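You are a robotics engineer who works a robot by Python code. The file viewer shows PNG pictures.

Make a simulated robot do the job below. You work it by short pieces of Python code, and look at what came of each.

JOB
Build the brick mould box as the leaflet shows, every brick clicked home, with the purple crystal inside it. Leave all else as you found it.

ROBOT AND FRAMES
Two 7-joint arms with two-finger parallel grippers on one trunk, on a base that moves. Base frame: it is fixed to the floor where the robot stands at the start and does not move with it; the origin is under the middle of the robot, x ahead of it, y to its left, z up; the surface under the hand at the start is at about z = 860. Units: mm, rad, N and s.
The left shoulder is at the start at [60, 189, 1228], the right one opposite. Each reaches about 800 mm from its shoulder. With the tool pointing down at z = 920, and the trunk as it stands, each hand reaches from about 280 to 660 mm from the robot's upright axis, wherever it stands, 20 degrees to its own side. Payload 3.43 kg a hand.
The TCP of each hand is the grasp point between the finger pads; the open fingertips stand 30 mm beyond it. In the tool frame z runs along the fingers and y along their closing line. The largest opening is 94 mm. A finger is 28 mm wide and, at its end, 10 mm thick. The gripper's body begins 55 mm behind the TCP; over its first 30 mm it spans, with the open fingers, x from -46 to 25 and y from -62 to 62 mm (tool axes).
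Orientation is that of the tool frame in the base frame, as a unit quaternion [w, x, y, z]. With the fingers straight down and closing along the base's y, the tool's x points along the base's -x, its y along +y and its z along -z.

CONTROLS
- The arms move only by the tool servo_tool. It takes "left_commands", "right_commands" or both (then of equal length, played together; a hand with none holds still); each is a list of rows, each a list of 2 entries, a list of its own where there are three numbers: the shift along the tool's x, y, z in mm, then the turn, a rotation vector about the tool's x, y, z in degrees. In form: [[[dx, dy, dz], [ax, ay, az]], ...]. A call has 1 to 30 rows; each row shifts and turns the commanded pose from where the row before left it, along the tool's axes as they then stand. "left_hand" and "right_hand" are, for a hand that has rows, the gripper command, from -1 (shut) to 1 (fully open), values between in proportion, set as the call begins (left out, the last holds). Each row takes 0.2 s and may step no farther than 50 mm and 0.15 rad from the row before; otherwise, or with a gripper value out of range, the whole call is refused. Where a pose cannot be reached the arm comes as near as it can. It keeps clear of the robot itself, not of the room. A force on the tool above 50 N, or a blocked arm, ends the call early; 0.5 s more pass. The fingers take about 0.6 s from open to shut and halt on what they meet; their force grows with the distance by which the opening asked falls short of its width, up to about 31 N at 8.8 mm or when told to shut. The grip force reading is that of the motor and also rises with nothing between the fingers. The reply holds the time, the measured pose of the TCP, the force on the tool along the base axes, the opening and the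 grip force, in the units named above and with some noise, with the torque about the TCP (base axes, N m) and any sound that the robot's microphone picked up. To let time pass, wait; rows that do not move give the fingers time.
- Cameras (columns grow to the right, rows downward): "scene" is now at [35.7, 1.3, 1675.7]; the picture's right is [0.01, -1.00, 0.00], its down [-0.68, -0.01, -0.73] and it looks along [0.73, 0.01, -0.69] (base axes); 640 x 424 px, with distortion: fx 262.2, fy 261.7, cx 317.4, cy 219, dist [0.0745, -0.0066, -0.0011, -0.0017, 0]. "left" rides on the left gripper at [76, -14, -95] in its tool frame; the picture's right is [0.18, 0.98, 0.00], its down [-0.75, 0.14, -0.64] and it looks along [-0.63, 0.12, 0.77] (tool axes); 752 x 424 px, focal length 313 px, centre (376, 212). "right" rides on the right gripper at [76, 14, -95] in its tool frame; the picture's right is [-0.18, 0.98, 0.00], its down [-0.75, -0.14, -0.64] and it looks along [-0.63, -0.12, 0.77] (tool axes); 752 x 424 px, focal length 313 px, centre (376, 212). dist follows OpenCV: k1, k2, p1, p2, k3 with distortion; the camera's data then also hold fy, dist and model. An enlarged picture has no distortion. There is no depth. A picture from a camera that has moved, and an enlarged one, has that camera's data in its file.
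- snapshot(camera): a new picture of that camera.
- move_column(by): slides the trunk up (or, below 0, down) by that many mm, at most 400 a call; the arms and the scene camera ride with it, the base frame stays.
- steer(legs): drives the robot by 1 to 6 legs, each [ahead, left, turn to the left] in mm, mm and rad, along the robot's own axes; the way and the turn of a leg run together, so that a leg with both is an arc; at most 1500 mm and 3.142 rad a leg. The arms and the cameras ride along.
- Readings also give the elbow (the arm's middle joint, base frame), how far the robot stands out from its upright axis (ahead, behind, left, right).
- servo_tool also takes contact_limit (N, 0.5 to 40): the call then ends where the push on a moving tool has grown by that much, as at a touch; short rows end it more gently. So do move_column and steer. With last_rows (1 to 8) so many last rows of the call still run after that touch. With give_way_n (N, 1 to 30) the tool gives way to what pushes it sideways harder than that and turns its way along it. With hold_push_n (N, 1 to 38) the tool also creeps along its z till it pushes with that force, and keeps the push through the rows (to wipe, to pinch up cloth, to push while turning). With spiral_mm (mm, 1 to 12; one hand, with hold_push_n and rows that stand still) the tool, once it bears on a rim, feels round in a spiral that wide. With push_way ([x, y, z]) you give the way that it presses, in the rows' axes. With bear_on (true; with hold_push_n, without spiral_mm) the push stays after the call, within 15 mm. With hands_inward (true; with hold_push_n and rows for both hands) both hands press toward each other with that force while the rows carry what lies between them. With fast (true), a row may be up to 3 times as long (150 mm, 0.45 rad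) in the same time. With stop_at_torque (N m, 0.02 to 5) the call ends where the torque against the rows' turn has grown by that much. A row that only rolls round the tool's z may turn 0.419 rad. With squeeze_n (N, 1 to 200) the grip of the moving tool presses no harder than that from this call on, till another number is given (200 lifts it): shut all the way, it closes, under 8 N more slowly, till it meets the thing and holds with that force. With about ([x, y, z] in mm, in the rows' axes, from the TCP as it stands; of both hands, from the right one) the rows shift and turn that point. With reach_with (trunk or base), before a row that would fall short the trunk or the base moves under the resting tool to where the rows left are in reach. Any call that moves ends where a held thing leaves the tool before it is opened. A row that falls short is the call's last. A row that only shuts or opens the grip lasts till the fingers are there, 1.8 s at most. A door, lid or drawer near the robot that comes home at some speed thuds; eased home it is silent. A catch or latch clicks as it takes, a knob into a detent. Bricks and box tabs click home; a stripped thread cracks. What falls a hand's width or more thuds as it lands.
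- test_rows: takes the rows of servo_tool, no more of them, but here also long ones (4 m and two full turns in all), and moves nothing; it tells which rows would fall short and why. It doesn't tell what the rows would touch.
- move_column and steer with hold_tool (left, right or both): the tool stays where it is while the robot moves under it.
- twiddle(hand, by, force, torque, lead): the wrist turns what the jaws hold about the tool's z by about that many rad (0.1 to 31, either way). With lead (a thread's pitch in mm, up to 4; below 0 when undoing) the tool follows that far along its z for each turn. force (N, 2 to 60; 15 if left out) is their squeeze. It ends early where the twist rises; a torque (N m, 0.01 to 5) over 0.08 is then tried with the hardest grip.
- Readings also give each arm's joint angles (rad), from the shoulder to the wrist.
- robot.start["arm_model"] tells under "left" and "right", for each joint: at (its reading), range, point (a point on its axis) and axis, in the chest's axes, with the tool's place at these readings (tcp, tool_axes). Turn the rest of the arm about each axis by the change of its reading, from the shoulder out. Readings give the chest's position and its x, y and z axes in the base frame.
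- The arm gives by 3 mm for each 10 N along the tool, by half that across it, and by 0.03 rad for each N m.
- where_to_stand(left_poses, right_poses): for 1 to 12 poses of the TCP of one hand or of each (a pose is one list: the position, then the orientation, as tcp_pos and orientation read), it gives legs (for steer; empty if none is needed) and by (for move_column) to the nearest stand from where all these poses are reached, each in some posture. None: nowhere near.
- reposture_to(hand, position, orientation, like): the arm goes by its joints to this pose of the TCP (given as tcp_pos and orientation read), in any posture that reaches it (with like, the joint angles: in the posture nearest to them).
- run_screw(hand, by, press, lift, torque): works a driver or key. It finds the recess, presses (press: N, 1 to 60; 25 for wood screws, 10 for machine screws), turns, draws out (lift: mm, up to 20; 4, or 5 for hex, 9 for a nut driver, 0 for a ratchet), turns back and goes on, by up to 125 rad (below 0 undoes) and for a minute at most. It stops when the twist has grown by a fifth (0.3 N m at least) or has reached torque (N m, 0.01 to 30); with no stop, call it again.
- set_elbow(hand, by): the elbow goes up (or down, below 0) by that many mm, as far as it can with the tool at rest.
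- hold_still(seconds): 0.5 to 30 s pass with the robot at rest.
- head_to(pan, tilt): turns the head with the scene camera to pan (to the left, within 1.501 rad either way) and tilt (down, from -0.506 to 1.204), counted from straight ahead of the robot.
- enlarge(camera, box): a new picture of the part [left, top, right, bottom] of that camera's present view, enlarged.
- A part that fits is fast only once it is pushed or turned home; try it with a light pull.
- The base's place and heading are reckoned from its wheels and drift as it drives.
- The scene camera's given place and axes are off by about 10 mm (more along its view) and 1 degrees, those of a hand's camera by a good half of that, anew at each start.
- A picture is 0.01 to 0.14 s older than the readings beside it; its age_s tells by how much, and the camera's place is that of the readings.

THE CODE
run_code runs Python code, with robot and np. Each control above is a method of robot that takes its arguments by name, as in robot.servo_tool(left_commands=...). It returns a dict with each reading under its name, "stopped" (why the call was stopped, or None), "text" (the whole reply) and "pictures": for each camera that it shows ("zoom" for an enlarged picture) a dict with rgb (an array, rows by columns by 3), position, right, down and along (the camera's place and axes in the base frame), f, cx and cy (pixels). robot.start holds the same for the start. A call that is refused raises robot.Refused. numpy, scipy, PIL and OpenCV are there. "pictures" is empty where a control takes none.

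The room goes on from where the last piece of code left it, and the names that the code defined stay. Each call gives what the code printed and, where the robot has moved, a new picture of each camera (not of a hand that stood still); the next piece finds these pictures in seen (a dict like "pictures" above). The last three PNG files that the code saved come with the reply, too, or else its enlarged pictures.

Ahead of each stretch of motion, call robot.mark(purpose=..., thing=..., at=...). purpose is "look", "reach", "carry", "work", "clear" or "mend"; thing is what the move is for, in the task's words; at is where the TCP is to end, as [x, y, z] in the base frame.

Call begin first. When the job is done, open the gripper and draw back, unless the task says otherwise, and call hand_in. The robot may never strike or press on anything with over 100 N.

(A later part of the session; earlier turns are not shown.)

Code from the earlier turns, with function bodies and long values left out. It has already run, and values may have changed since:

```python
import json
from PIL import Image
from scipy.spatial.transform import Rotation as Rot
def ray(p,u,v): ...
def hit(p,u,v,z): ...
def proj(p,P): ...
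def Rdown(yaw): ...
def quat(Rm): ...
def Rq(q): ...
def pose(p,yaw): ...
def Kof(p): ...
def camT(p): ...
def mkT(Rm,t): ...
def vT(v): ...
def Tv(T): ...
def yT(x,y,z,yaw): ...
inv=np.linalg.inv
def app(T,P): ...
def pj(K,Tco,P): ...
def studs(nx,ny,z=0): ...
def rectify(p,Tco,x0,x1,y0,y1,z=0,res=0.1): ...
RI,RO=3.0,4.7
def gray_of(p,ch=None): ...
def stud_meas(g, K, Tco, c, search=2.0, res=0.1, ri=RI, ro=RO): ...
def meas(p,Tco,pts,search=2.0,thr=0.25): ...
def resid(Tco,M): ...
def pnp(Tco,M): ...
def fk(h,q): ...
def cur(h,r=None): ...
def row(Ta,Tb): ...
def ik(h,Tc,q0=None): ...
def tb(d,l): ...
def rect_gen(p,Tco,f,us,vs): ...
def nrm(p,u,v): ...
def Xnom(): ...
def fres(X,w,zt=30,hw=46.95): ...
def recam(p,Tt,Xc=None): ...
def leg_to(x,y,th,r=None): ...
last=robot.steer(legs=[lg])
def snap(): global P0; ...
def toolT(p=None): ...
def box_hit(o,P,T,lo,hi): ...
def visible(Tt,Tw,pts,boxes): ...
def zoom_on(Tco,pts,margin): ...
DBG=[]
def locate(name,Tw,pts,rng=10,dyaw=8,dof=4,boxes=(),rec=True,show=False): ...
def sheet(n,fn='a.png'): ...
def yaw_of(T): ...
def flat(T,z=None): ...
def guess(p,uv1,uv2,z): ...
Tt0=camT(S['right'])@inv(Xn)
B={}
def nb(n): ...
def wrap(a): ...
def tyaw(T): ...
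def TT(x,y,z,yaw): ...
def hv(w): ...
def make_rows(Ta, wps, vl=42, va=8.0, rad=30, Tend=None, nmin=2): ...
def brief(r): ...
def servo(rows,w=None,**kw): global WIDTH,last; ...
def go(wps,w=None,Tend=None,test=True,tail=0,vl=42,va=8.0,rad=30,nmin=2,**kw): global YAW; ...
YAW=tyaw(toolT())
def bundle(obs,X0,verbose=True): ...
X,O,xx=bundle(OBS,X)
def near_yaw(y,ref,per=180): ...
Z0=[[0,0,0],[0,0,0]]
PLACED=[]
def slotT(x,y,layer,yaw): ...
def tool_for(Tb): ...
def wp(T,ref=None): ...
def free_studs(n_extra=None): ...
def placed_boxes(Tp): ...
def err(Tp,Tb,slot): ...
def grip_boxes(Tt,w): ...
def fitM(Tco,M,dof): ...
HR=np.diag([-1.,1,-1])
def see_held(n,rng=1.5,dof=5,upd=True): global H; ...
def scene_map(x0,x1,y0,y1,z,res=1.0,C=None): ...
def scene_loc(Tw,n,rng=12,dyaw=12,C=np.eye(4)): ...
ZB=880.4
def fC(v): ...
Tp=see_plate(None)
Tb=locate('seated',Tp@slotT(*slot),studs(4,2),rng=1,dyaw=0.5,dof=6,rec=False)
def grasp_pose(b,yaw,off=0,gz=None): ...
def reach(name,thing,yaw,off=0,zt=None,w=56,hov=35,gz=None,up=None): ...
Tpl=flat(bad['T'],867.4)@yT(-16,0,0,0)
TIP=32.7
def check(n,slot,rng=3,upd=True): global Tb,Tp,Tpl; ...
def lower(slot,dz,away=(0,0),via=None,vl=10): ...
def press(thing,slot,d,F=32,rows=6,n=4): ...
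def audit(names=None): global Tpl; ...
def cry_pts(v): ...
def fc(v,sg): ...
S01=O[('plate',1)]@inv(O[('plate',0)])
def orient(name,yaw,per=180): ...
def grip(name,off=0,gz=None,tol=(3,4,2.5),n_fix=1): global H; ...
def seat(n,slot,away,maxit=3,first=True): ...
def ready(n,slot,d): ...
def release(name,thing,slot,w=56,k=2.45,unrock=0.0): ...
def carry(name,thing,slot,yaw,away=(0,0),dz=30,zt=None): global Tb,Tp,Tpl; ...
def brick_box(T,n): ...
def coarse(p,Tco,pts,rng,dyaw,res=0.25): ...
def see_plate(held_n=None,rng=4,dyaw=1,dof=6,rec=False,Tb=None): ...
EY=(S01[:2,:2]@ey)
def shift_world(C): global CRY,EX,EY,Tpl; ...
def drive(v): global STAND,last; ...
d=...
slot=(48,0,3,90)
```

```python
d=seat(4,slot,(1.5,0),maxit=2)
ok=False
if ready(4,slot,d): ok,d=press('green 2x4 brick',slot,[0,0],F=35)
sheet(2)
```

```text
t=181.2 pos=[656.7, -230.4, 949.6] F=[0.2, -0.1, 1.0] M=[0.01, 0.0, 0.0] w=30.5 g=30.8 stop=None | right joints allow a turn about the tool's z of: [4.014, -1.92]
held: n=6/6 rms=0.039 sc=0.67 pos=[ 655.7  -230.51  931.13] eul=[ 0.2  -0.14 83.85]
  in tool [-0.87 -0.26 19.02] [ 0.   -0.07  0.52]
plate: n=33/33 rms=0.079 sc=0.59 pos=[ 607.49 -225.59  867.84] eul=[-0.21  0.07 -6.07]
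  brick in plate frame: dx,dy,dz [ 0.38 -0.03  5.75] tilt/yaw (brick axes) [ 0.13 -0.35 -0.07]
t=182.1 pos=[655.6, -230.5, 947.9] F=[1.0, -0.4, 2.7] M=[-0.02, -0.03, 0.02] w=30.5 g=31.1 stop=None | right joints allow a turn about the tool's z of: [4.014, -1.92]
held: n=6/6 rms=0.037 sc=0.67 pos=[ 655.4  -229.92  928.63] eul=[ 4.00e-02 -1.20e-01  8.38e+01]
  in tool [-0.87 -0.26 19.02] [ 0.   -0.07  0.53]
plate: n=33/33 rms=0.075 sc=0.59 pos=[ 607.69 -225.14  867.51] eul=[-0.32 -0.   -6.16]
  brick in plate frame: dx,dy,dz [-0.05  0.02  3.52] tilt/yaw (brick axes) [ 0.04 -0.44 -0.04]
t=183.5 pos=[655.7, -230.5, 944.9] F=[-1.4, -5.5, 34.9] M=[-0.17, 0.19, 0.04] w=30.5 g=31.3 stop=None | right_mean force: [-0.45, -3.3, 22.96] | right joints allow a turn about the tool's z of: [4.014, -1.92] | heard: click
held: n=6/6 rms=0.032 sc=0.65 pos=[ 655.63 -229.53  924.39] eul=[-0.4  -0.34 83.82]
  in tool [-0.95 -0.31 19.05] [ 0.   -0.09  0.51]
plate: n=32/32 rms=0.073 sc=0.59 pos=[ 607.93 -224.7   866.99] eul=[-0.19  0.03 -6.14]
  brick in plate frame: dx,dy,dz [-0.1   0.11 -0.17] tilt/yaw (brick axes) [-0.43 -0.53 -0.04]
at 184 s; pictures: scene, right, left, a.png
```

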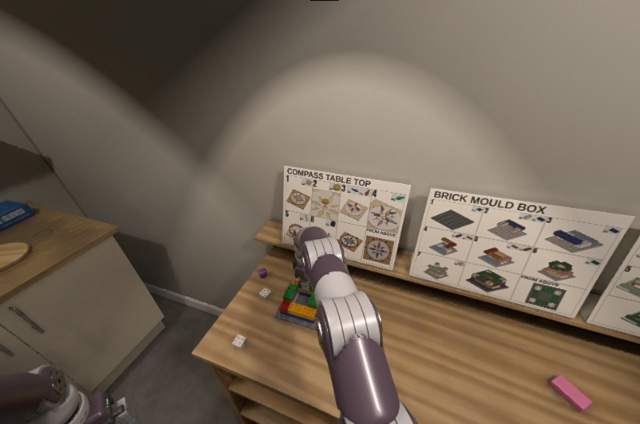

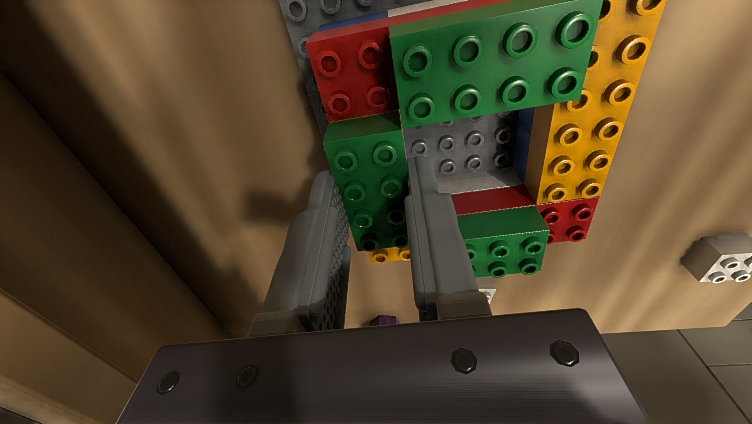

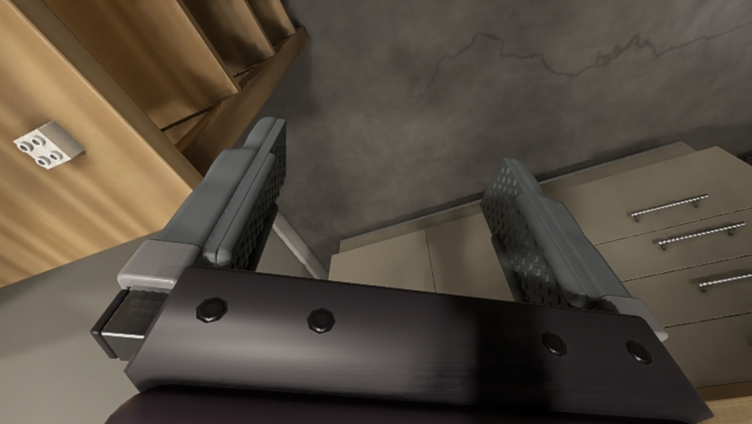

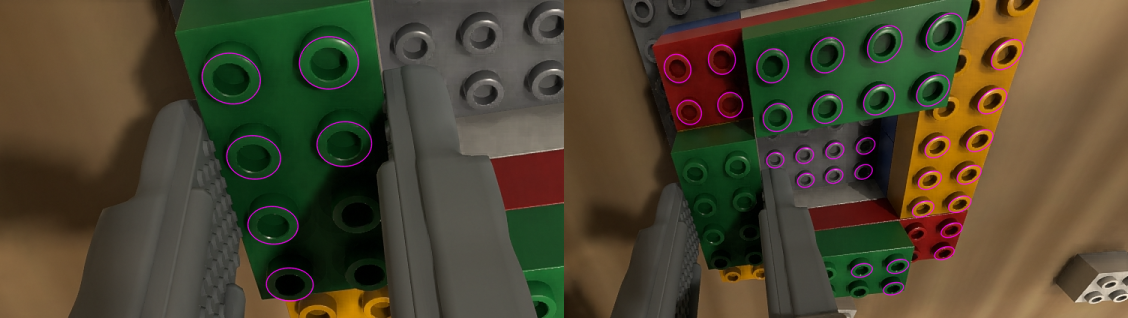

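```python
release('gr2','green 2x4 brick',slot,w=56,k=2.1)
audit(['gr1','gr4','gr2','or2'])
orient('gr3',92)
reach('gr3','green 2x4 brick',92,zt=986)
T=locate('w22d',B['w22d'],studs(2,2),rng=8,dyaw=5)
if T is not None and len(locate.M)>=3: B['w22d']=flat(T,ZB)
grip('gr3',tol=(3,4,3))
slot=(-48,0,3,90)
carry('gr3','green 2x4 brick',slot,84,away=(-1.5,0),dz=30,zt=995)
d=seat(4,slot,(-1.5,0),maxit=2)
ok=False
if ready(4,slot,d): ok,d=press('green 2x4 brick',slot,[0,0],F=35)
sheet(2)
```

```text
t=184.3 pos=[657.2, -227.4, 944.3] F=[0.9, -1.3, 5.1] M=[-0.04, -0.12, -0.01] w=30.5 g=30.5 stop=None | right joints allow a turn about the tool's z of: [4.014, -1.92]
t=185.0 pos=[655.6, -229.6, 944.4] F=[0.3, -0.5, -0.3] M=[-0.02, 0.01, 0.04] w=56.3 g=0.0 stop=None | right joints allow a turn about the tool's z of: [4.014, -1.92]
plate: n=5/6 rms=0.011 sc=0.57 pos=[ 609.05 -224.37  867.88] eul=[ 0.24 -0.03 -6.19]
or2: n=8/8 rms=0.017 sc=0.62 pos=[ 559.74 -235.42  906.95] eul=[-3.000e-02  8.000e-02  8.379e+01]
  brick in plate frame: dx,dy,dz [ 0.19 -0.15  0.76] tilt/yaw (brick axes) [-0.    0.32 -0.02]
gr1: n=3/3 rms=0.145 sc=0.65 pos=[ 614.34 -176.43  925.68] eul=[ 0.24 -0.03 -6.26]
  brick in plate frame: dx,dy,dz [0.12 0.47 0.  ] tilt/yaw (brick axes) [ 0.   -0.   -0.06]
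gr4: n=8/8 rms=0.025 sc=0.63 pos=[ 604.03 -272.19  926.09] eul=[ 0.24  0.1  -6.36]
  brick in plate frame: dx,dy,dz [0.2  0.16 0.81] tilt/yaw (brick axes) [ 0.    0.13 -0.16]
gr2: n=8/8 rms=0.026 sc=0.67 pos=[ 656.9  -229.81  926.09] eul=[-3.000e-02 -1.300e-01  8.376e+01]
  brick in plate frame: dx,dy,dz [ 0.19 -0.01  0.59] tilt/yaw (brick axes) [-0.    0.11 -0.04]
t=189.7 pos=[351.3, -930.9, 933.9] F=[0.4, 0.0, 0.6] M=[0.01, 0.01, 0.01] w=56.3 g=0.0 stop=None | right joints allow a turn about the tool's z of: [5.76, -0.175]
gr3: n=8/8 rms=0.051 sc=0.63 pos=[ 345.9  -932.28  881.69] eul=[ 0.    0.   91.74]
w22d: n=4/4 rms=0.037 sc=0.56 pos=[ 407.52 -987.28  882.27] eul=[   0.      0.   -151.67]
t=191.0 pos=[346.7, -931.8, 897.9] F=[0.4, 0.0, -0.1] M=[-0.03, 0.0, -0.01] w=56.3 g=0.0 stop=None | right joints allow a turn about the tool's z of: [5.76, -0.175]
gr3: n=8/8 rms=0.025 sc=0.65 pos=[ 345.75 -932.41  881.46] eul=[-0.    0.   91.58]
  grasp error [-0.7  -0.72 -0.15]
t=191.8 pos=[346.2, -931.7, 897.8] F=[0.7, -0.2, 1.2] M=[0.01, 0.01, 0.01] w=30.6 g=30.9 stop=None | right_mean force: [0.07, -0.26, 0.46] | right joints allow a turn about the tool's z of: [5.76, -0.175]
held: n=6/6 rms=0.049 sc=0.63 pos=[ 345.98 -933.06  881.45] eul=[-0.37 -0.25 91.64]
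  in tool [-0.47 -0.3  17.07] [-0.   -0.3  -0.34]
t=196.9 pos=[558.9, -217.7, 970.5] F=[0.3, 0.1, 0.6] M=[-0.03, 0.03, 0.05] w=30.6 g=31.3 stop=None | right joints allow a turn about the tool's z of: [3.84, -2.094]
held: n=6/6 rms=0.028 sc=0.66 pos=[ 558.98 -219.7   953.1 ] eul=[2.700e-01 7.000e-02 8.413e+01]
  in tool [-0.56 -0.29 17.32] [ 0.   -0.39 -0.1 ]
plate: n=36/36 rms=0.093 sc=0.56 pos=[ 608.8  -224.86  867.67] eul=[-0.38  0.07 -6.24]
  brick in plate frame: dx,dy,dz [-2.2  -0.86 27.77] tilt/yaw (brick axes) [ 0.2  -0.31  0.37]
t=198.0 pos=[562.0, -217.6, 947.9] F=[0.9, 0.4, 0.2] M=[-0.01, -0.04, 0.02] w=30.6 g=31.8 stop=None | right joints allow a turn about the tool's z of: [3.84, -2.094]
held: n=6/6 rms=0.024 sc=0.65 pos=[ 562.15 -217.78  929.39] eul=[ 4.000e-02 -8.000e-02  8.356e+01]
  in tool [-0.59 -0.28 17.37] [-0.   -0.4  -0.07]
plate: n=38/39 rms=0.108 sc=0.55 pos=[ 609.27 -224.34  867.63] eul=[-0.17 -0.02 -6.47]
  brick in plate frame: dx,dy,dz [0.46 1.03 4.18] tilt/yaw (brick axes) [ 0.06 -0.26  0.02]
t=198.6 pos=[561.6, -218.3, 946.4] F=[0.8, -0.7, 1.2] M=[-0.07, 0.02, 0.01] w=30.6 g=31.1 stop=None | right joints allow a turn about the tool's z of: [3.84, -2.094]
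held: n=6/6 rms=0.022 sc=0.65 pos=[ 561.88 -219.21  929.42] eul=[-2.000e-02  8.000e-02  8.368e+01]
  in tool [-0.57 -0.28 17.33] [-0.   -0.41 -0.06]
plate: n=38/38 rms=0.093 sc=0.55 pos=[ 609.48 -224.82  868.3 ] eul=[-0.33 -0.04 -6.28]
  brick in plate frame: dx,dy,dz [0.12 0.03 3.56] tilt/yaw (brick axes) [ 0.02 -0.25 -0.04]
t=200.0 pos=[560.8, -216.6, 942.6] F=[-2.1, -6.4, 35.1] M=[-0.26, 0.17, -0.04] w=30.6 g=30.5 stop=None | right_mean force: [-1.51, -4.37, 23.62] | right joints allow a turn about the tool's z of: [3.84, -2.094] | heard: click
held: n=6/6 rms=0.033 sc=0.65 pos=[ 560.41 -218.84  925.95] eul=[-0.38 -0.2  83.69]
  in tool [-0.59 -0.3  17.33] [ 0.   -0.51  0.02]
plate: n=37/37 rms=0.100 sc=0.56 pos=[ 608.1  -224.38  868.44] eul=[-0.18 -0.01 -6.31]
  brick in plate frame: dx,dy,dz [ 0.    0.09 -0.08] tilt/yaw (brick axes) [-0.36 -0.38  0.  ]
at 200 s; pictures: scene, right, a.png
```

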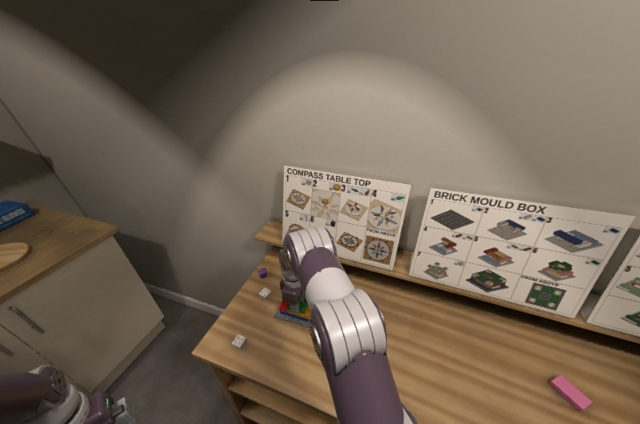

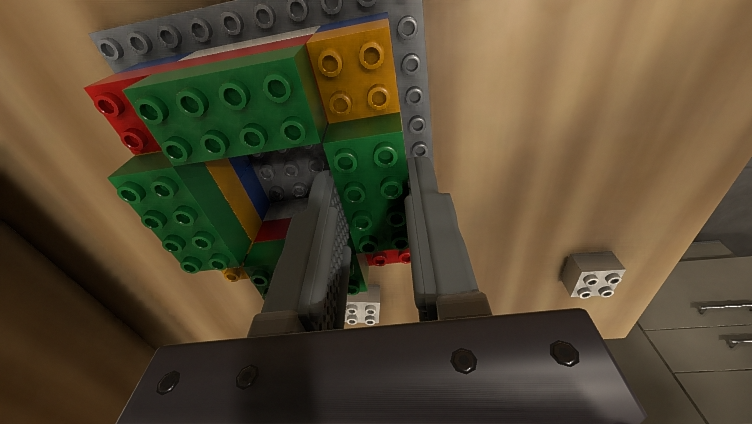

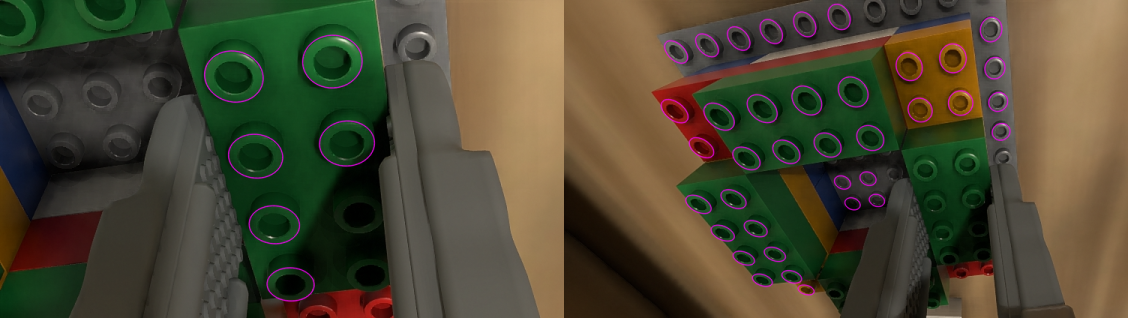

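```python
release('gr3','green 2x4 brick',slot,w=50,k=2.3)
audit(['gr1','gr4','gr2','gr3'])
GZ2=27.9
orient('w22d',28,90); v=-50*EY; g=grasp_pose(B['w22d'],28,0,GZ2); Ts=toolT()
robot.mark(purpose='reach',thing='white 2x2 brick',at=[float(q) for q in g[:3]])
go([(Ts[0,3],Ts[1,3],Ts[2,3]+48,YAW),(g[0]-v[0],g[1]-v[1],g[2]+60,g[3]),(g[0]-v[0],g[1]-v[1],g[2]+38,g[3])])
drive(v)
B['w22d']=locate('w22d',B['w22d'],studs(2,2),rng=7,dyaw=4); sheet(1)
```

```text
t=200.8 pos=[562.4, -216.7, 942.0] F=[0.1, -0.4, 2.1] M=[-0.02, -0.15, -0.07] w=30.6 g=31.3 stop=None | right joints allow a turn about the tool's z of: [3.84, -2.094]
t=201.3 pos=[562.5, -218.9, 942.2] F=[0.1, 0.0, 0.3] M=[0.02, 0.0, 0.02] w=50.6 g=0.0 stop=None | right joints allow a turn about the tool's z of: [3.84, -2.094]
plate: n=17/18 rms=0.051 sc=0.51 pos=[ 609.72 -223.12  867.47] eul=[-0.09 -0.04 -6.31]
gr1: n=2/2 rms=0.014 sc=0.62 pos=[ 615.11 -174.92  925.  ] eul=[-0.09 -0.04 -6.18]
  brick in plate frame: dx,dy,dz [ 0.1  0.4 -0. ] tilt/yaw (brick axes) [-0.    0.    0.13]
gr4: n=8/8 rms=0.021 sc=0.67 pos=[ 604.39 -270.5   925.26] eul=[-0.09 -0.02 -6.38]
  brick in plate frame: dx,dy,dz [-0.05  0.23  0.11] tilt/yaw (brick axes) [ 0.    0.02 -0.06]
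gr2: n=8/8 rms=0.016 sc=0.63 pos=[ 657.57 -228.09  925.06] eul=[-4.000e-02  1.000e-02  8.373e+01]
  brick in plate frame: dx,dy,dz [ 0.14  0.23 -0.05] tilt/yaw (brick axes) [-0.   -0.08  0.04]
gr3: n=8/8 rms=0.024 sc=0.65 pos=[ 562.08 -217.65  925.11] eul=[-4.000e-02 -1.500e-01  8.365e+01]
  brick in plate frame: dx,dy,dz [0.08 0.1  0.07] tilt/yaw (brick axes) [-0.   -0.24 -0.03]
t=206.0 pos=[417.0, -937.3, 944.7] F=[0.7, 0.5, 0.5] M=[0.0, 0.01, -0.01] w=50.6 g=0.0 stop=None | right joints allow a turn about the tool's z of: [4.538, -1.396]
t=207.5 pos=[408.5, -989.0, 944.4] F=[-0.8, 0.3, 0.0] M=[-0.06, 0.02, 0.01] w=50.6 g=0.2 stop=None | 
[-21.2, -439.7, 0.857] [np.float64(-22.893456684430152), np.float64(-442.03529211928026), 0.854]
w22d: n=4/4 rms=0.033 sc=0.59 pos=[ 407.69 -985.99  881.92] eul=[ 0.    0.   28.35]
at 208 s; pictures: scene, right, left, a.png
```

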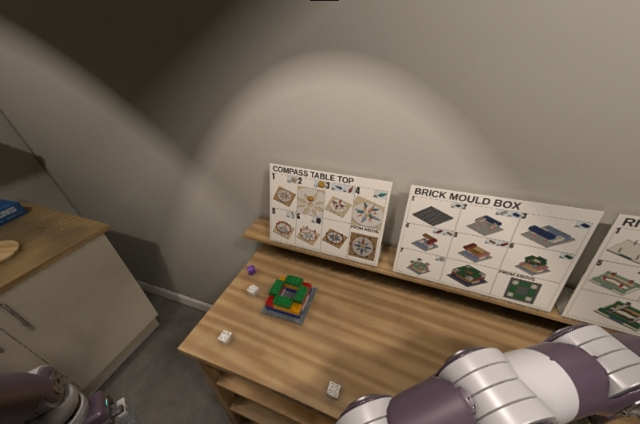

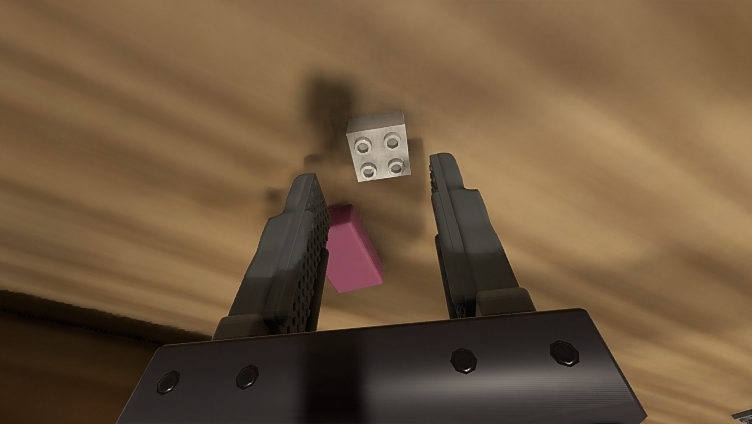

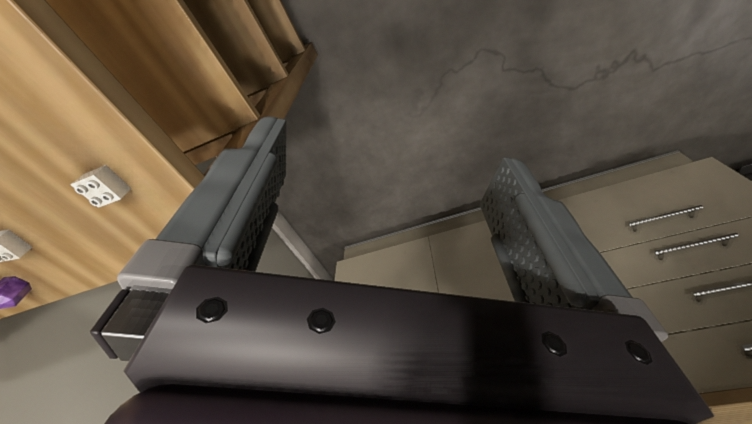

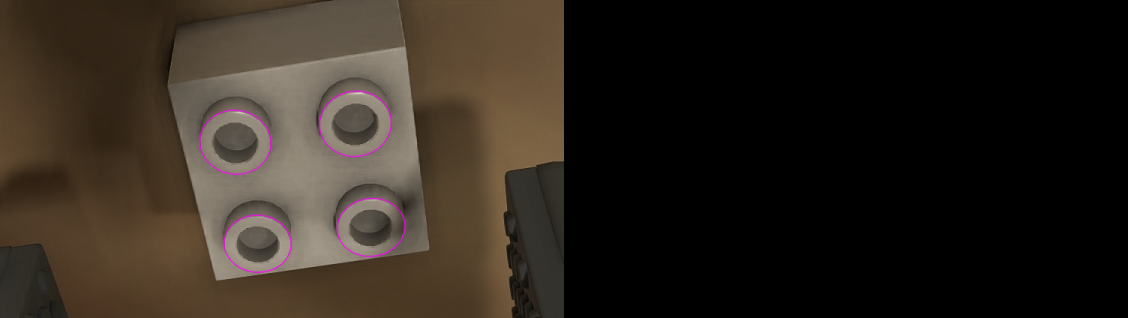

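```python
RING=[0.9]
def visible(Tt,Tw,pts,boxes):
    o=(Tt@X)[:3,3]; a=np.linspace(0,2*np.pi,8,endpoint=False); ring=np.stack([np.cos(a),np.sin(a),0*a],1)*RO*RING[0]
    P=app(Tw,pts[:,None,:]+ring[None]); ok=np.ones(len(pts),bool)
    for T,lo,hi in boxes: ok&=~box_hit(o,P,T,lo,hi).any(1)
    uv=pj(Kof(P0),inv(Tt@X),P); u=uv[...,0]; v=uv[...,1]
    ok&=((u>1)&(u<750)&(v>1)&(v<422)&(app(inv(Tt@X),P)[...,2]>10)).all(1)
    ok&=(v<345-(u-160)*0.082-2).all(1)|(u<125).all(1)|(u>650).all(1)
    return ok
def loc22(name,T,rng=3):
    RING[0]=0.05
    try: return locate(name,T,studs(2,2),rng=rng,dyaw=2,dof=4,rec=False)
    finally: RING[0]=0.9
g=grasp_pose(B['w22d'],YAW,0,GZ2+0.3)
go([g],w=30,vl=12,tail=1)
b=loc22('w22d',B['w22d']); print(app(inv(toolT(P0)),b[:3,3]).round(2)); sheet(1)
```

```text
t=209.0 pos=[407.8, -986.0, 909.8] F=[0.0, 0.5, 0.4] M=[-0.03, -0.02, 0.0] w=30.6 g=0.1 stop=None | right joints allow a turn about the tool's z of: [4.538, -1.396]
w22d: n=4/4 rms=0.027 sc=0.49 pos=[ 406.54 -989.14  880.45] eul=[ 0.    0.   28.43]
[ 0.79 -1.74 28.74]
at 209 s; pictures: scene, right, a.png
```

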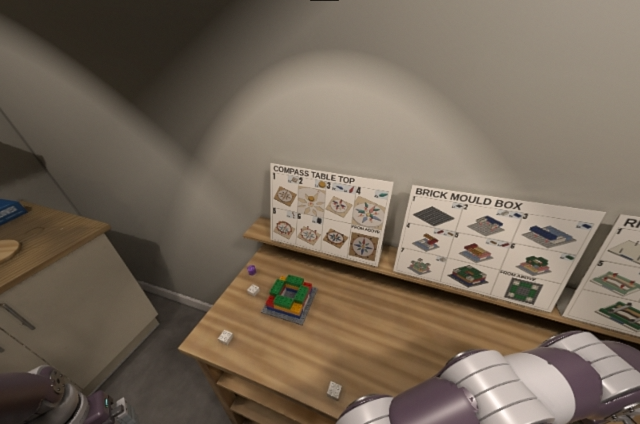

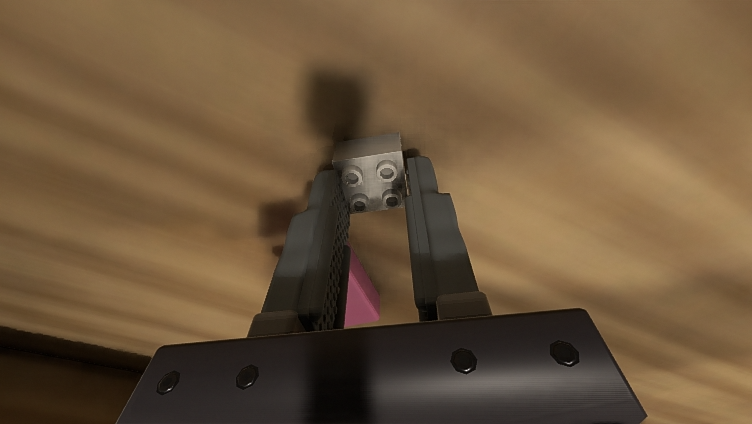

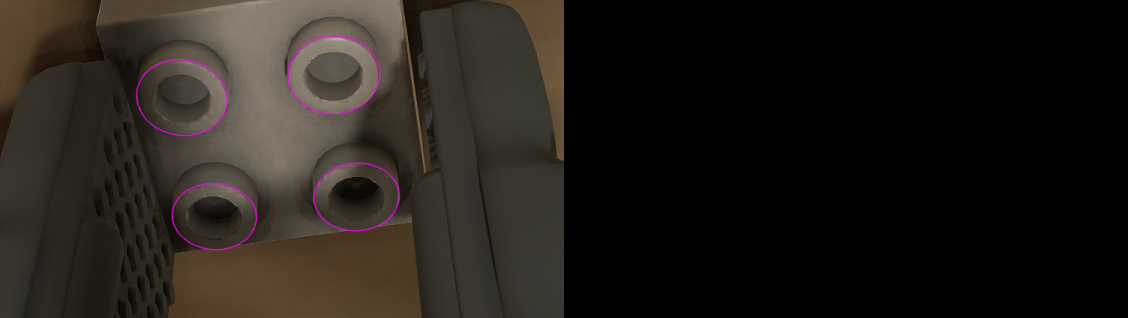

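```python
servo([Z0],w=0)
c=app(inv(toolT(P0)),b[:3,3]); H=mkT(HR,[c[0],-0.3,c[2]])
def see_held(n,rng=1.5,dof=5,upd=True):
    global H
    Tt=toolT(P0)
    if n==2: T=loc22('held',Tt@mkT(HR,H[:3,3]),rng)
    else: T=locate('held',Tt@mkT(HR,H[:3,3]),studs(n,2),rng=rng,dyaw=1,dof=dof,rec=False)
    Hn=inv(Tt)@T; print('  in tool',Hn[:3,3].round(2),Rot.from_matrix(HR.T@Hn[:3,:3]).as_rotvec(degrees=True).round(2))
    if upd: H=Hn
    return T
see_held(2,rng=2.5); Image.fromarray(DBG[-1]).save('a.png')
```

```text
t=209.6 pos=[408.3, -985.6, 909.8] F=[0.3, 0.3, -0.6] M=[-0.03, -0.02, 0.02] w=24.6 g=31.0 stop=None | right_mean force: [0.21, 0.12, -0.08] | right joints allow a turn about the tool's z of: [4.538, -1.396]
held: n=3/3 rms=0.024 sc=0.44 pos=[ 406.06 -987.33  880.45] eul=[ 0.04  0.18 28.34]
  in tool [ 0.94 -0.13 28.7 ] [ 0.   -0.    0.17]
at 210 s; pictures: scene, right, a.png
```

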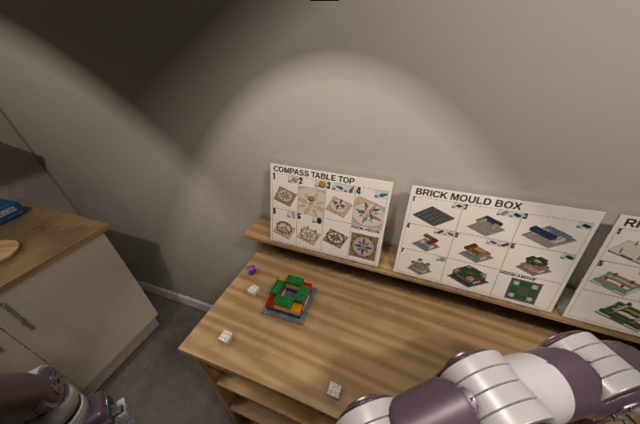

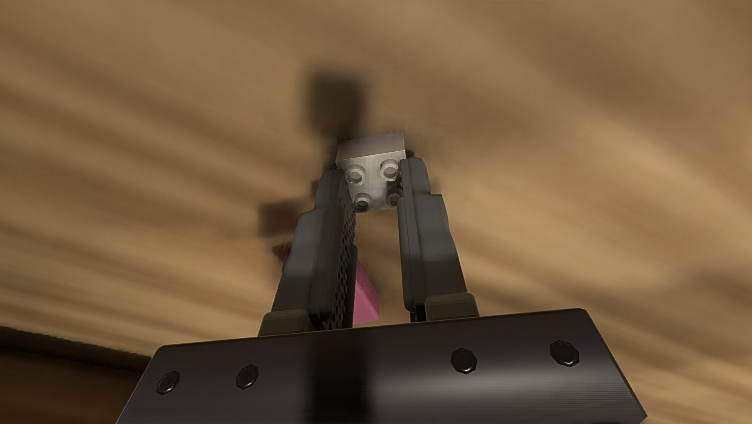

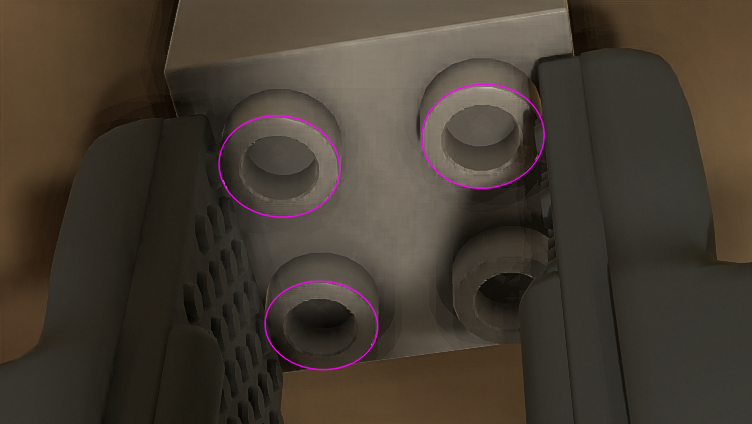

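```python
def loc22(name,T,rng=3):
    RING[0]=0.05
    try: T=locate(name,T,studs(2,2),rng=rng,dyaw=2,dof=4,rec=False)
    finally: RING[0]=0.9
    if T is not None and len(locate.M)==3:
        Tc=toolT(P0)@X; Tco,e=fitM(inv(Tc)@T,locate.M,4); T=Tc@Tco
    return T
slot=(-48,-48,3,0)
carry('w22d','white 2x2 brick',slot,-6,away=(-1.8,-1.8),dz=29,zt=1003); sheet(2)
```

```text
t=215.1 pos=[554.6, -265.5, 985.0] F=[-0.2, 0.0, 1.2] M=[-0.04, 0.02, 0.0] w=24.6 g=30.4 stop=None | right joints allow a turn about the tool's z of: [2.269, -3.665]
held: n=3/3 rms=0.128 sc=0.52 pos=[ 553.97 -268.78  956.86] eul=[-0.1  -0.33 -5.39]
  in tool [ 0.16 -0.33 29.71] [ 0.  -0.   0.7]
plate: n=40/40 rms=0.082 sc=0.56 pos=[ 610.85 -225.83  867.24] eul=[-0.05  0.17 -6.37]
plate: n=36/37 rms=0.074 sc=0.58 pos=[ 610.87 -225.79  867.28] eul=[-0.02  0.16 -6.36]
  brick in plate frame: dx,dy,dz [-3.34 -1.24 30.82] tilt/yaw (brick axes) [-0.07 -0.49  1.07]
at 215 s; pictures: scene, right, a.png
```

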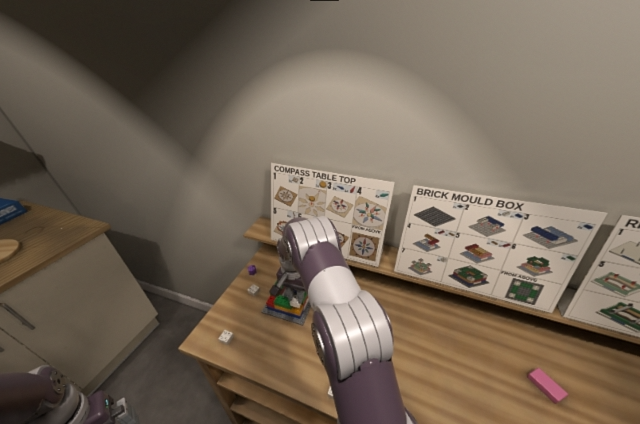

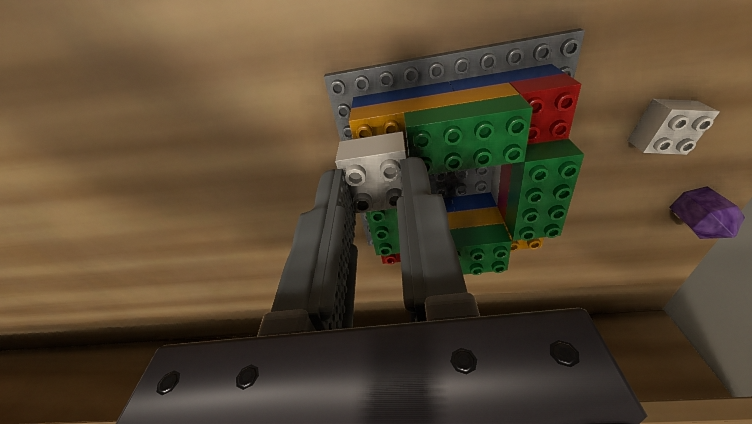

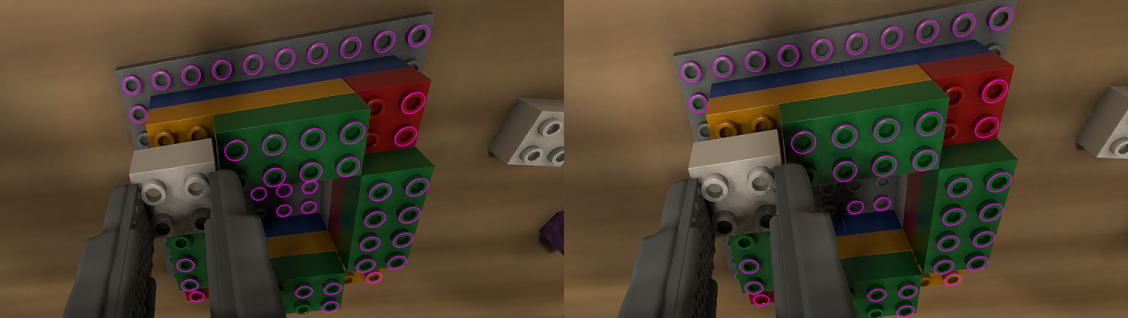

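```python
Image.fromarray(np.vstack([DBG[-4],DBG[-3]])).save('a.png')
```

```text
at 215 s; pictures: a.png
```

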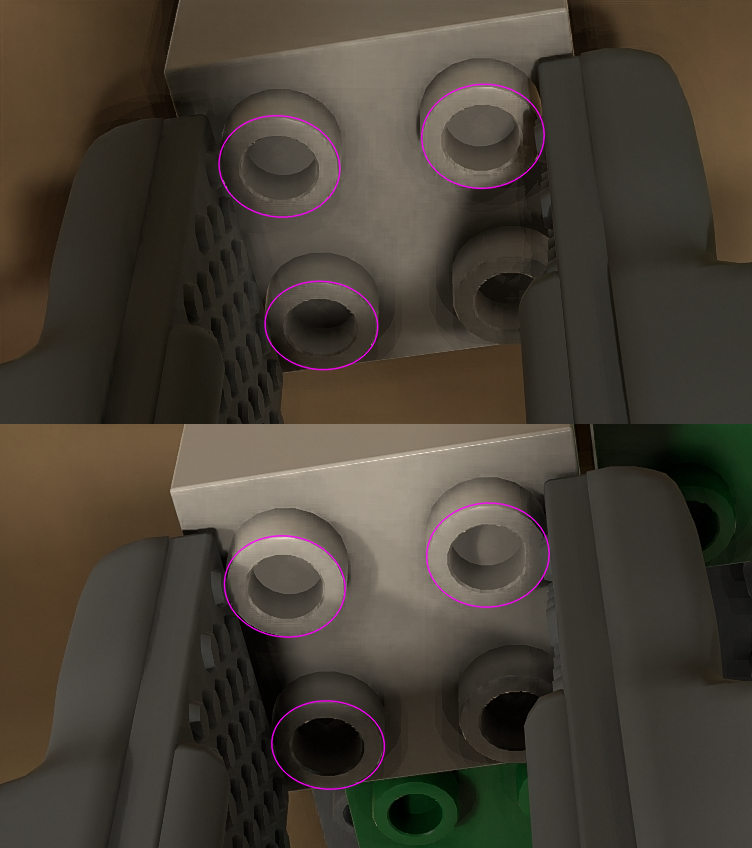

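```python
H=mkT(HR@Rot.from_euler('z',0.2,degrees=True).as_matrix(),[0.9,-0.2,28.7])
def see_held(n,rng=1.5,dof=5,upd=True):
    global H
    Tt=toolT(P0)
    if n==2:
        RING[0]=0.05; T=locate('held',Tt@H,studs(2,2)[:2],rng=rng,dyaw=0,dof=3,rec=False); RING[0]=0.9
        if T is not None: print('  shift of near studs in the grip',(app(inv(Tt@H)@T,[-8,0,0])-[-8,0,0]).round(2))
        return Tt@H
    T=locate('held',Tt@mkT(HR,H[:3,3]),studs(n,2),rng=rng,dyaw=1,dof=dof,rec=False)
    Hn=inv(Tt)@T; print('  in tool',Hn[:3,3].round(2),Rot.from_matrix(HR.T@Hn[:3,:3]).as_rotvec(degrees=True).round(2))
    if upd: H=Hn
    return T
d=check(2,slot)
lower(slot,5.0,away=(0.2,0.2),via=(-1.6,-1.6,16),vl=8)
d=check(2,slot); sheet(2)
```

```text
held: n=2/2 rms=0.135 sc=0.52 pos=[ 553.94 -268.9   956.86] eul=[-0.09 -0.33 -5.91]
  shift of near studs in the grip [ 0.04 -0.05  0.  ]
plate: n=37/37 rms=0.078 sc=0.57 pos=[ 610.87 -225.83  867.29] eul=[-0.06  0.17 -6.37]
  brick in plate frame: dx,dy,dz [-4.11 -1.14 31.78] tilt/yaw (brick axes) [-0.04 -0.5   0.58]
t=216.4 pos=[559.2, -265.5, 958.7] F=[0.9, -0.2, 0.2] M=[-0.01, 0.04, 0.04] w=24.6 g=30.7 stop=None | right joints allow a turn about the tool's z of: [2.269, -3.665]
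held: n=2/2 rms=0.124 sc=0.52 pos=[ 557.67 -267.19  931.11] eul=[-0.18 -0.05 -7.  ]
  shift of near studs in the grip [ 0.04 -0.06  0.  ]
plate: n=34/35 rms=0.078 sc=0.57 pos=[ 610.49 -225.45  868.77] eul=[-0.14  0.09 -6.43]
  brick in plate frame: dx,dy,dz [0.05 0.54 4.54] tilt/yaw (brick axes) [-0.04 -0.14 -0.42]
at 216 s; pictures: scene, right, a.png
```

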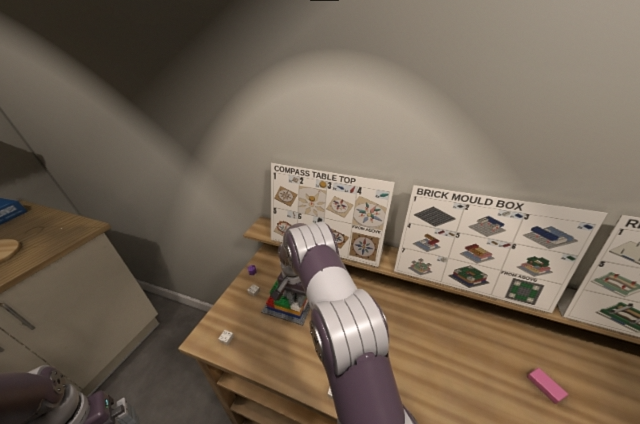

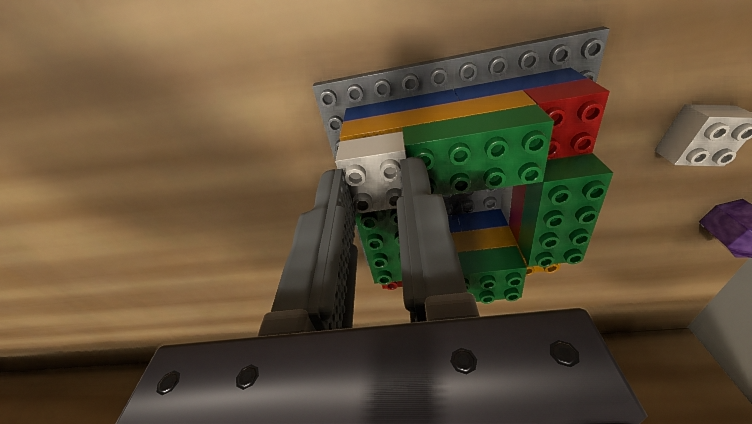

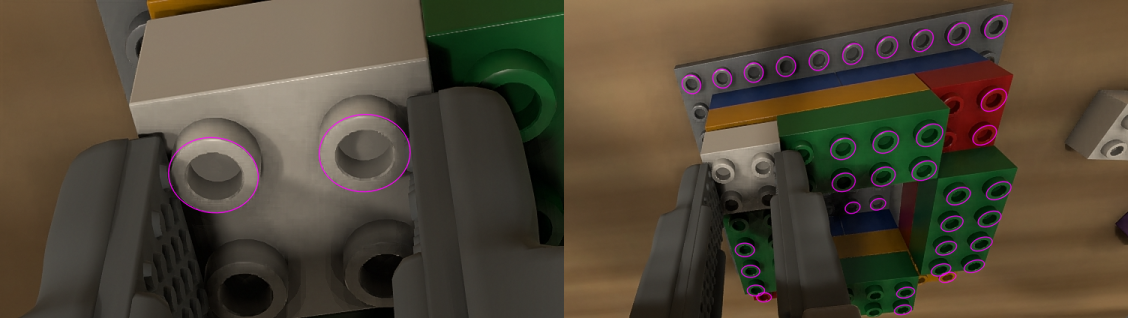

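```python
robot.mark(purpose='work',thing='white 2x2 brick',at=[float(v) for v in (Tp@slotT(*slot))[:3,3]+[0,0,TIP]])
servo([Z0],w=30.5)
servo([[[0,0,-4],[0,0,0]],[[0,0,-3],[0,0,0]]])
def check_corner(name,slot,dz):
    global Tp,Tb,Tpl
    Tp=see_plate(2,rng=3,Tb=Tpl@yT(0,0,dz,0)@slotT(*slot)); Tpl=flat(Tp)
    Tb=loc22(name,Tp@yT(0,0,dz,0)@slotT(*slot),rng=2)
    D=inv(Tp@slotT(*slot))@toolT(P0); print('  tips over the seat',(app(D,[0,0,TIP])).round(2))
    if Tb is not None: err(Tp,Tb,slot); return (inv(Tp)@Tb)[:3,3]-slotT(*slot)[:3,3]
d=check_corner('w22d',slot,4); sheet(2)
```

```text
t=217.0 pos=[559.3, -265.1, 958.7] F=[-0.5, 0.8, -0.8] M=[-0.04, 0.01, 0.02] w=30.2 g=0.1 stop=None | right_mean force: [-0.12, -0.26, 0.36] | right joints allow a turn about the tool's z of: [2.269, -3.665]
t=217.7 pos=[558.6, -265.9, 966.2] F=[-0.3, 0.8, -0.5] M=[-0.06, -0.01, 0.03] w=30.2 g=0.0 stop=None | right joints allow a turn about the tool's z of: [2.269, -3.665]
plate: n=33/33 rms=0.087 sc=0.57 pos=[ 608.72 -223.5   868.23] eul=[-0.15  0.13 -6.41]
w22d: n=4/4 rms=0.023 sc=0.62 pos=[ 556.32 -265.36  929.46] eul=[-0.15  0.13 -6.08]
  tips over the seat [1.4  0.29 7.61]
  brick in plate frame: dx,dy,dz [0.46 0.4  3.4 ] tilt/yaw (brick axes) [0.   0.   0.33]
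at 218 s; pictures: scene, right, a.png
```

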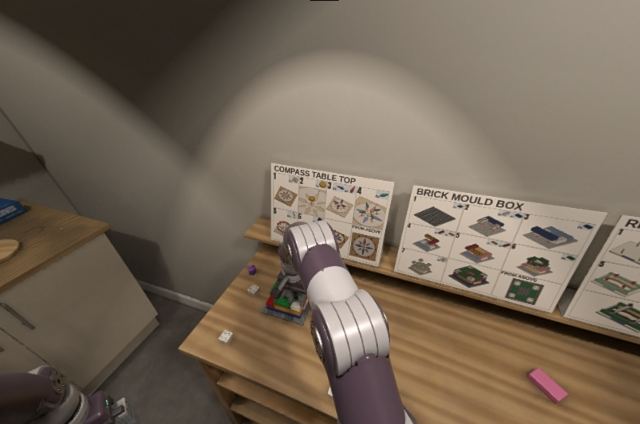

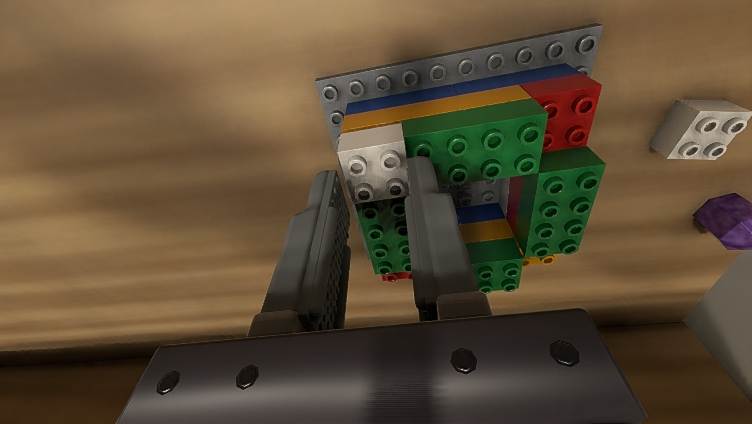

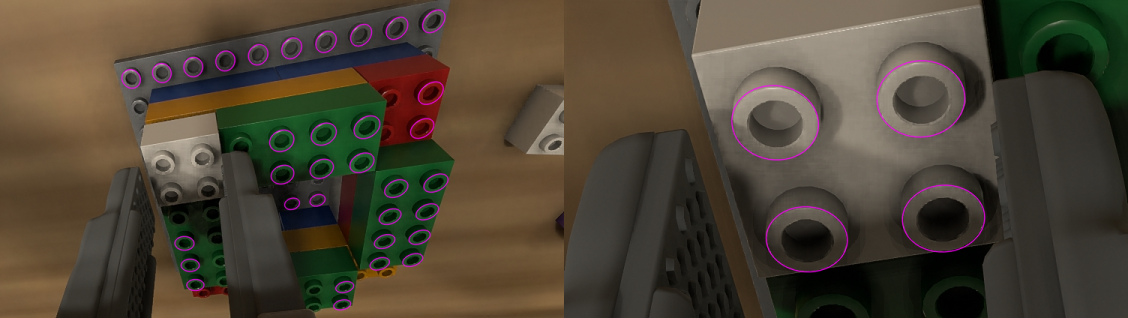

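```python
def thumb(name,slot,F=26):
    D=app(inv(toolT(P0)),(Tp@slotT(*slot))[:3,3])
    servo([[[float(D[0]),float(D[1]),0],[0,0,0]]],w=4)
    r=servo([Z0]*6,hold_push_n=F)
    return 'click' in r['text']
ok=thumb('w22d',slot)
Tp=see_plate(2,rng=3,Tb=Tpl@slotT(*slot)); print(app(inv(Tp@slotT(*slot))@toolT(P0),[0,0,TIP]).round(2))
```

```text
t=218.3 pos=[557.5, -265.8, 966.1] F=[0.1, 0.2, 0.0] M=[0.0, -0.01, 0.01] w=3.1 g=0.0 stop=None | right joints allow a turn about the tool's z of: [2.269, -3.665]
t=219.7 pos=[558.4, -263.7, 957.8] F=[-3.6, -3.3, 26.5] M=[-0.12, 0.25, -0.04] w=3.2 g=0.5 stop=None | right_mean force: [-1.59, -1.52, 13.94] | right joints allow a turn about the tool's z of: [2.269, -3.665] | heard: click
plate: n=39/39 rms=0.082 sc=0.56 pos=[ 608.35 -224.43  867.67] eul=[-0.06  0.24 -6.41]
[ 0.22  0.57 -0.4 ]
at 220 s; pictures: scene, right, 889_zoom.png
```

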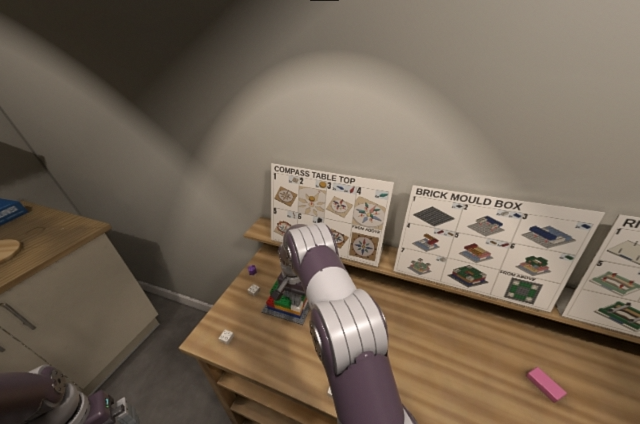

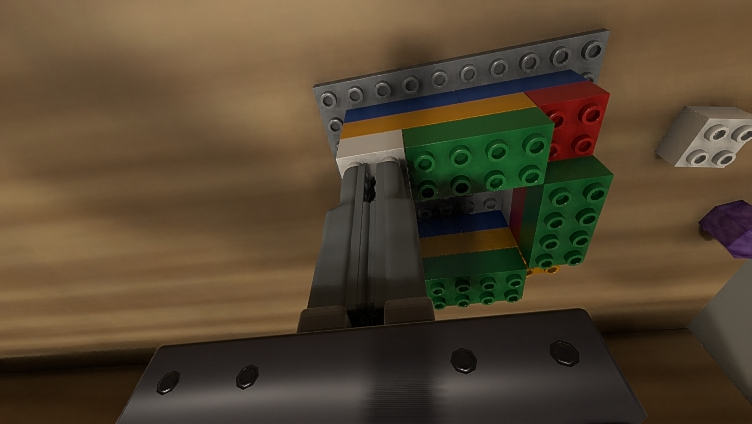

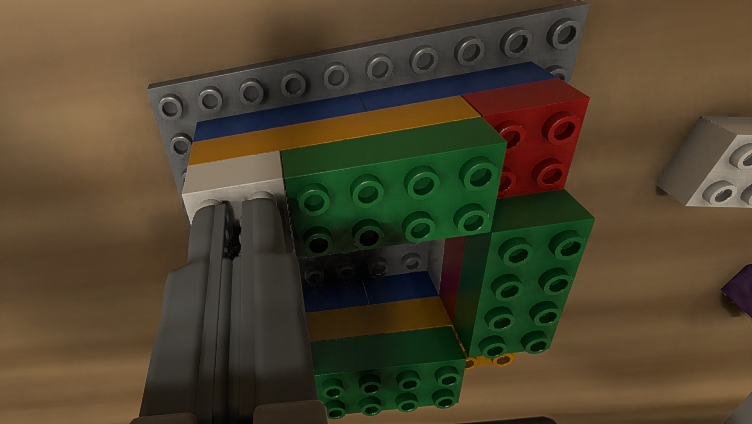

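```python
PLACED.append(('w22d',2,*slot))
j=json.load(open('pics/013_zoom.json')); p13=dict(j); p13['rgb']=np.array(Image.open('pics/013_zoom.png').convert('RGB'))
p13=recam(p13,S01@Tt0); Tc=camT(p13); g=guess(p13,(303,89),(332,88),ZB); Tco=coarse(p13,inv(Tc)@g,studs(2,2),6,15); M=meas(p13,Tco,studs(2,2),1.5,0.15); Tco,e=fitM(Tco,M,3); B['w22c']=flat(Tc@Tco); print(B['w22c'][:3,3],yaw_of(B['w22c']),len(M),e)
orient('w22b',-9,90); v=322*EY; g=grasp_pose(B['w22b'],-9,0,GZ2); Ts=toolT(); sink=last['right_wrist_force'][2]/2.2
robot.mark(purpose='reach',thing='white 2x2 brick',at=[float(q) for q in g[:3]])
go([(Ts[0,3],Ts[1,3],Ts[2,3]+sink+38,YAW),(g[0]-v[0],g[1]-v[1],g[2]+sink+65,g[3]),(g[0]-v[0],g[1]-v[1],g[2]+sink+45,g[3])],rad=20)
drive(v)
old=B['w22b']; new=locate('w22b',old,studs(2,2),rng=12,dyaw=5); see_plate(None,rng=7); sheet(2)
```

```text
[ 350.58143383 -431.83026446  880.4       ] 80.83444651856361 4 [0.01170116 0.04274449 0.07317498 0.0236511 ]
t=221.8 pos=[379.7, -379.7, 953.4] F=[-0.3, 1.0, -0.2] M=[0.02, 0.01, -0.01] w=3.1 g=0.1 stop=None | right joints allow a turn about the tool's z of: [5.061, -6.283]
t=224.3 pos=[428.1, -64.3, 953.8] F=[-0.6, -0.5, 0.6] M=[0.02, 0.03, -0.02] w=3.1 g=0.1 stop=None | 
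[26.2, -126.1, 0.843] [np.float64(27.157861047730172), np.float64(-121.13671875183542), 0.857]
w22b: n=2/2 rms=0.022 sc=0.67 pos=[429.63 -62.69 880.36] eul=[-0.    0.   -9.75]
plate: n=7/7 rms=0.015 sc=0.65 pos=[ 609.41 -224.81  867.99] eul=[ 0.03  0.   -6.65]
at 224 s; pictures: scene, right, left, a.png
```

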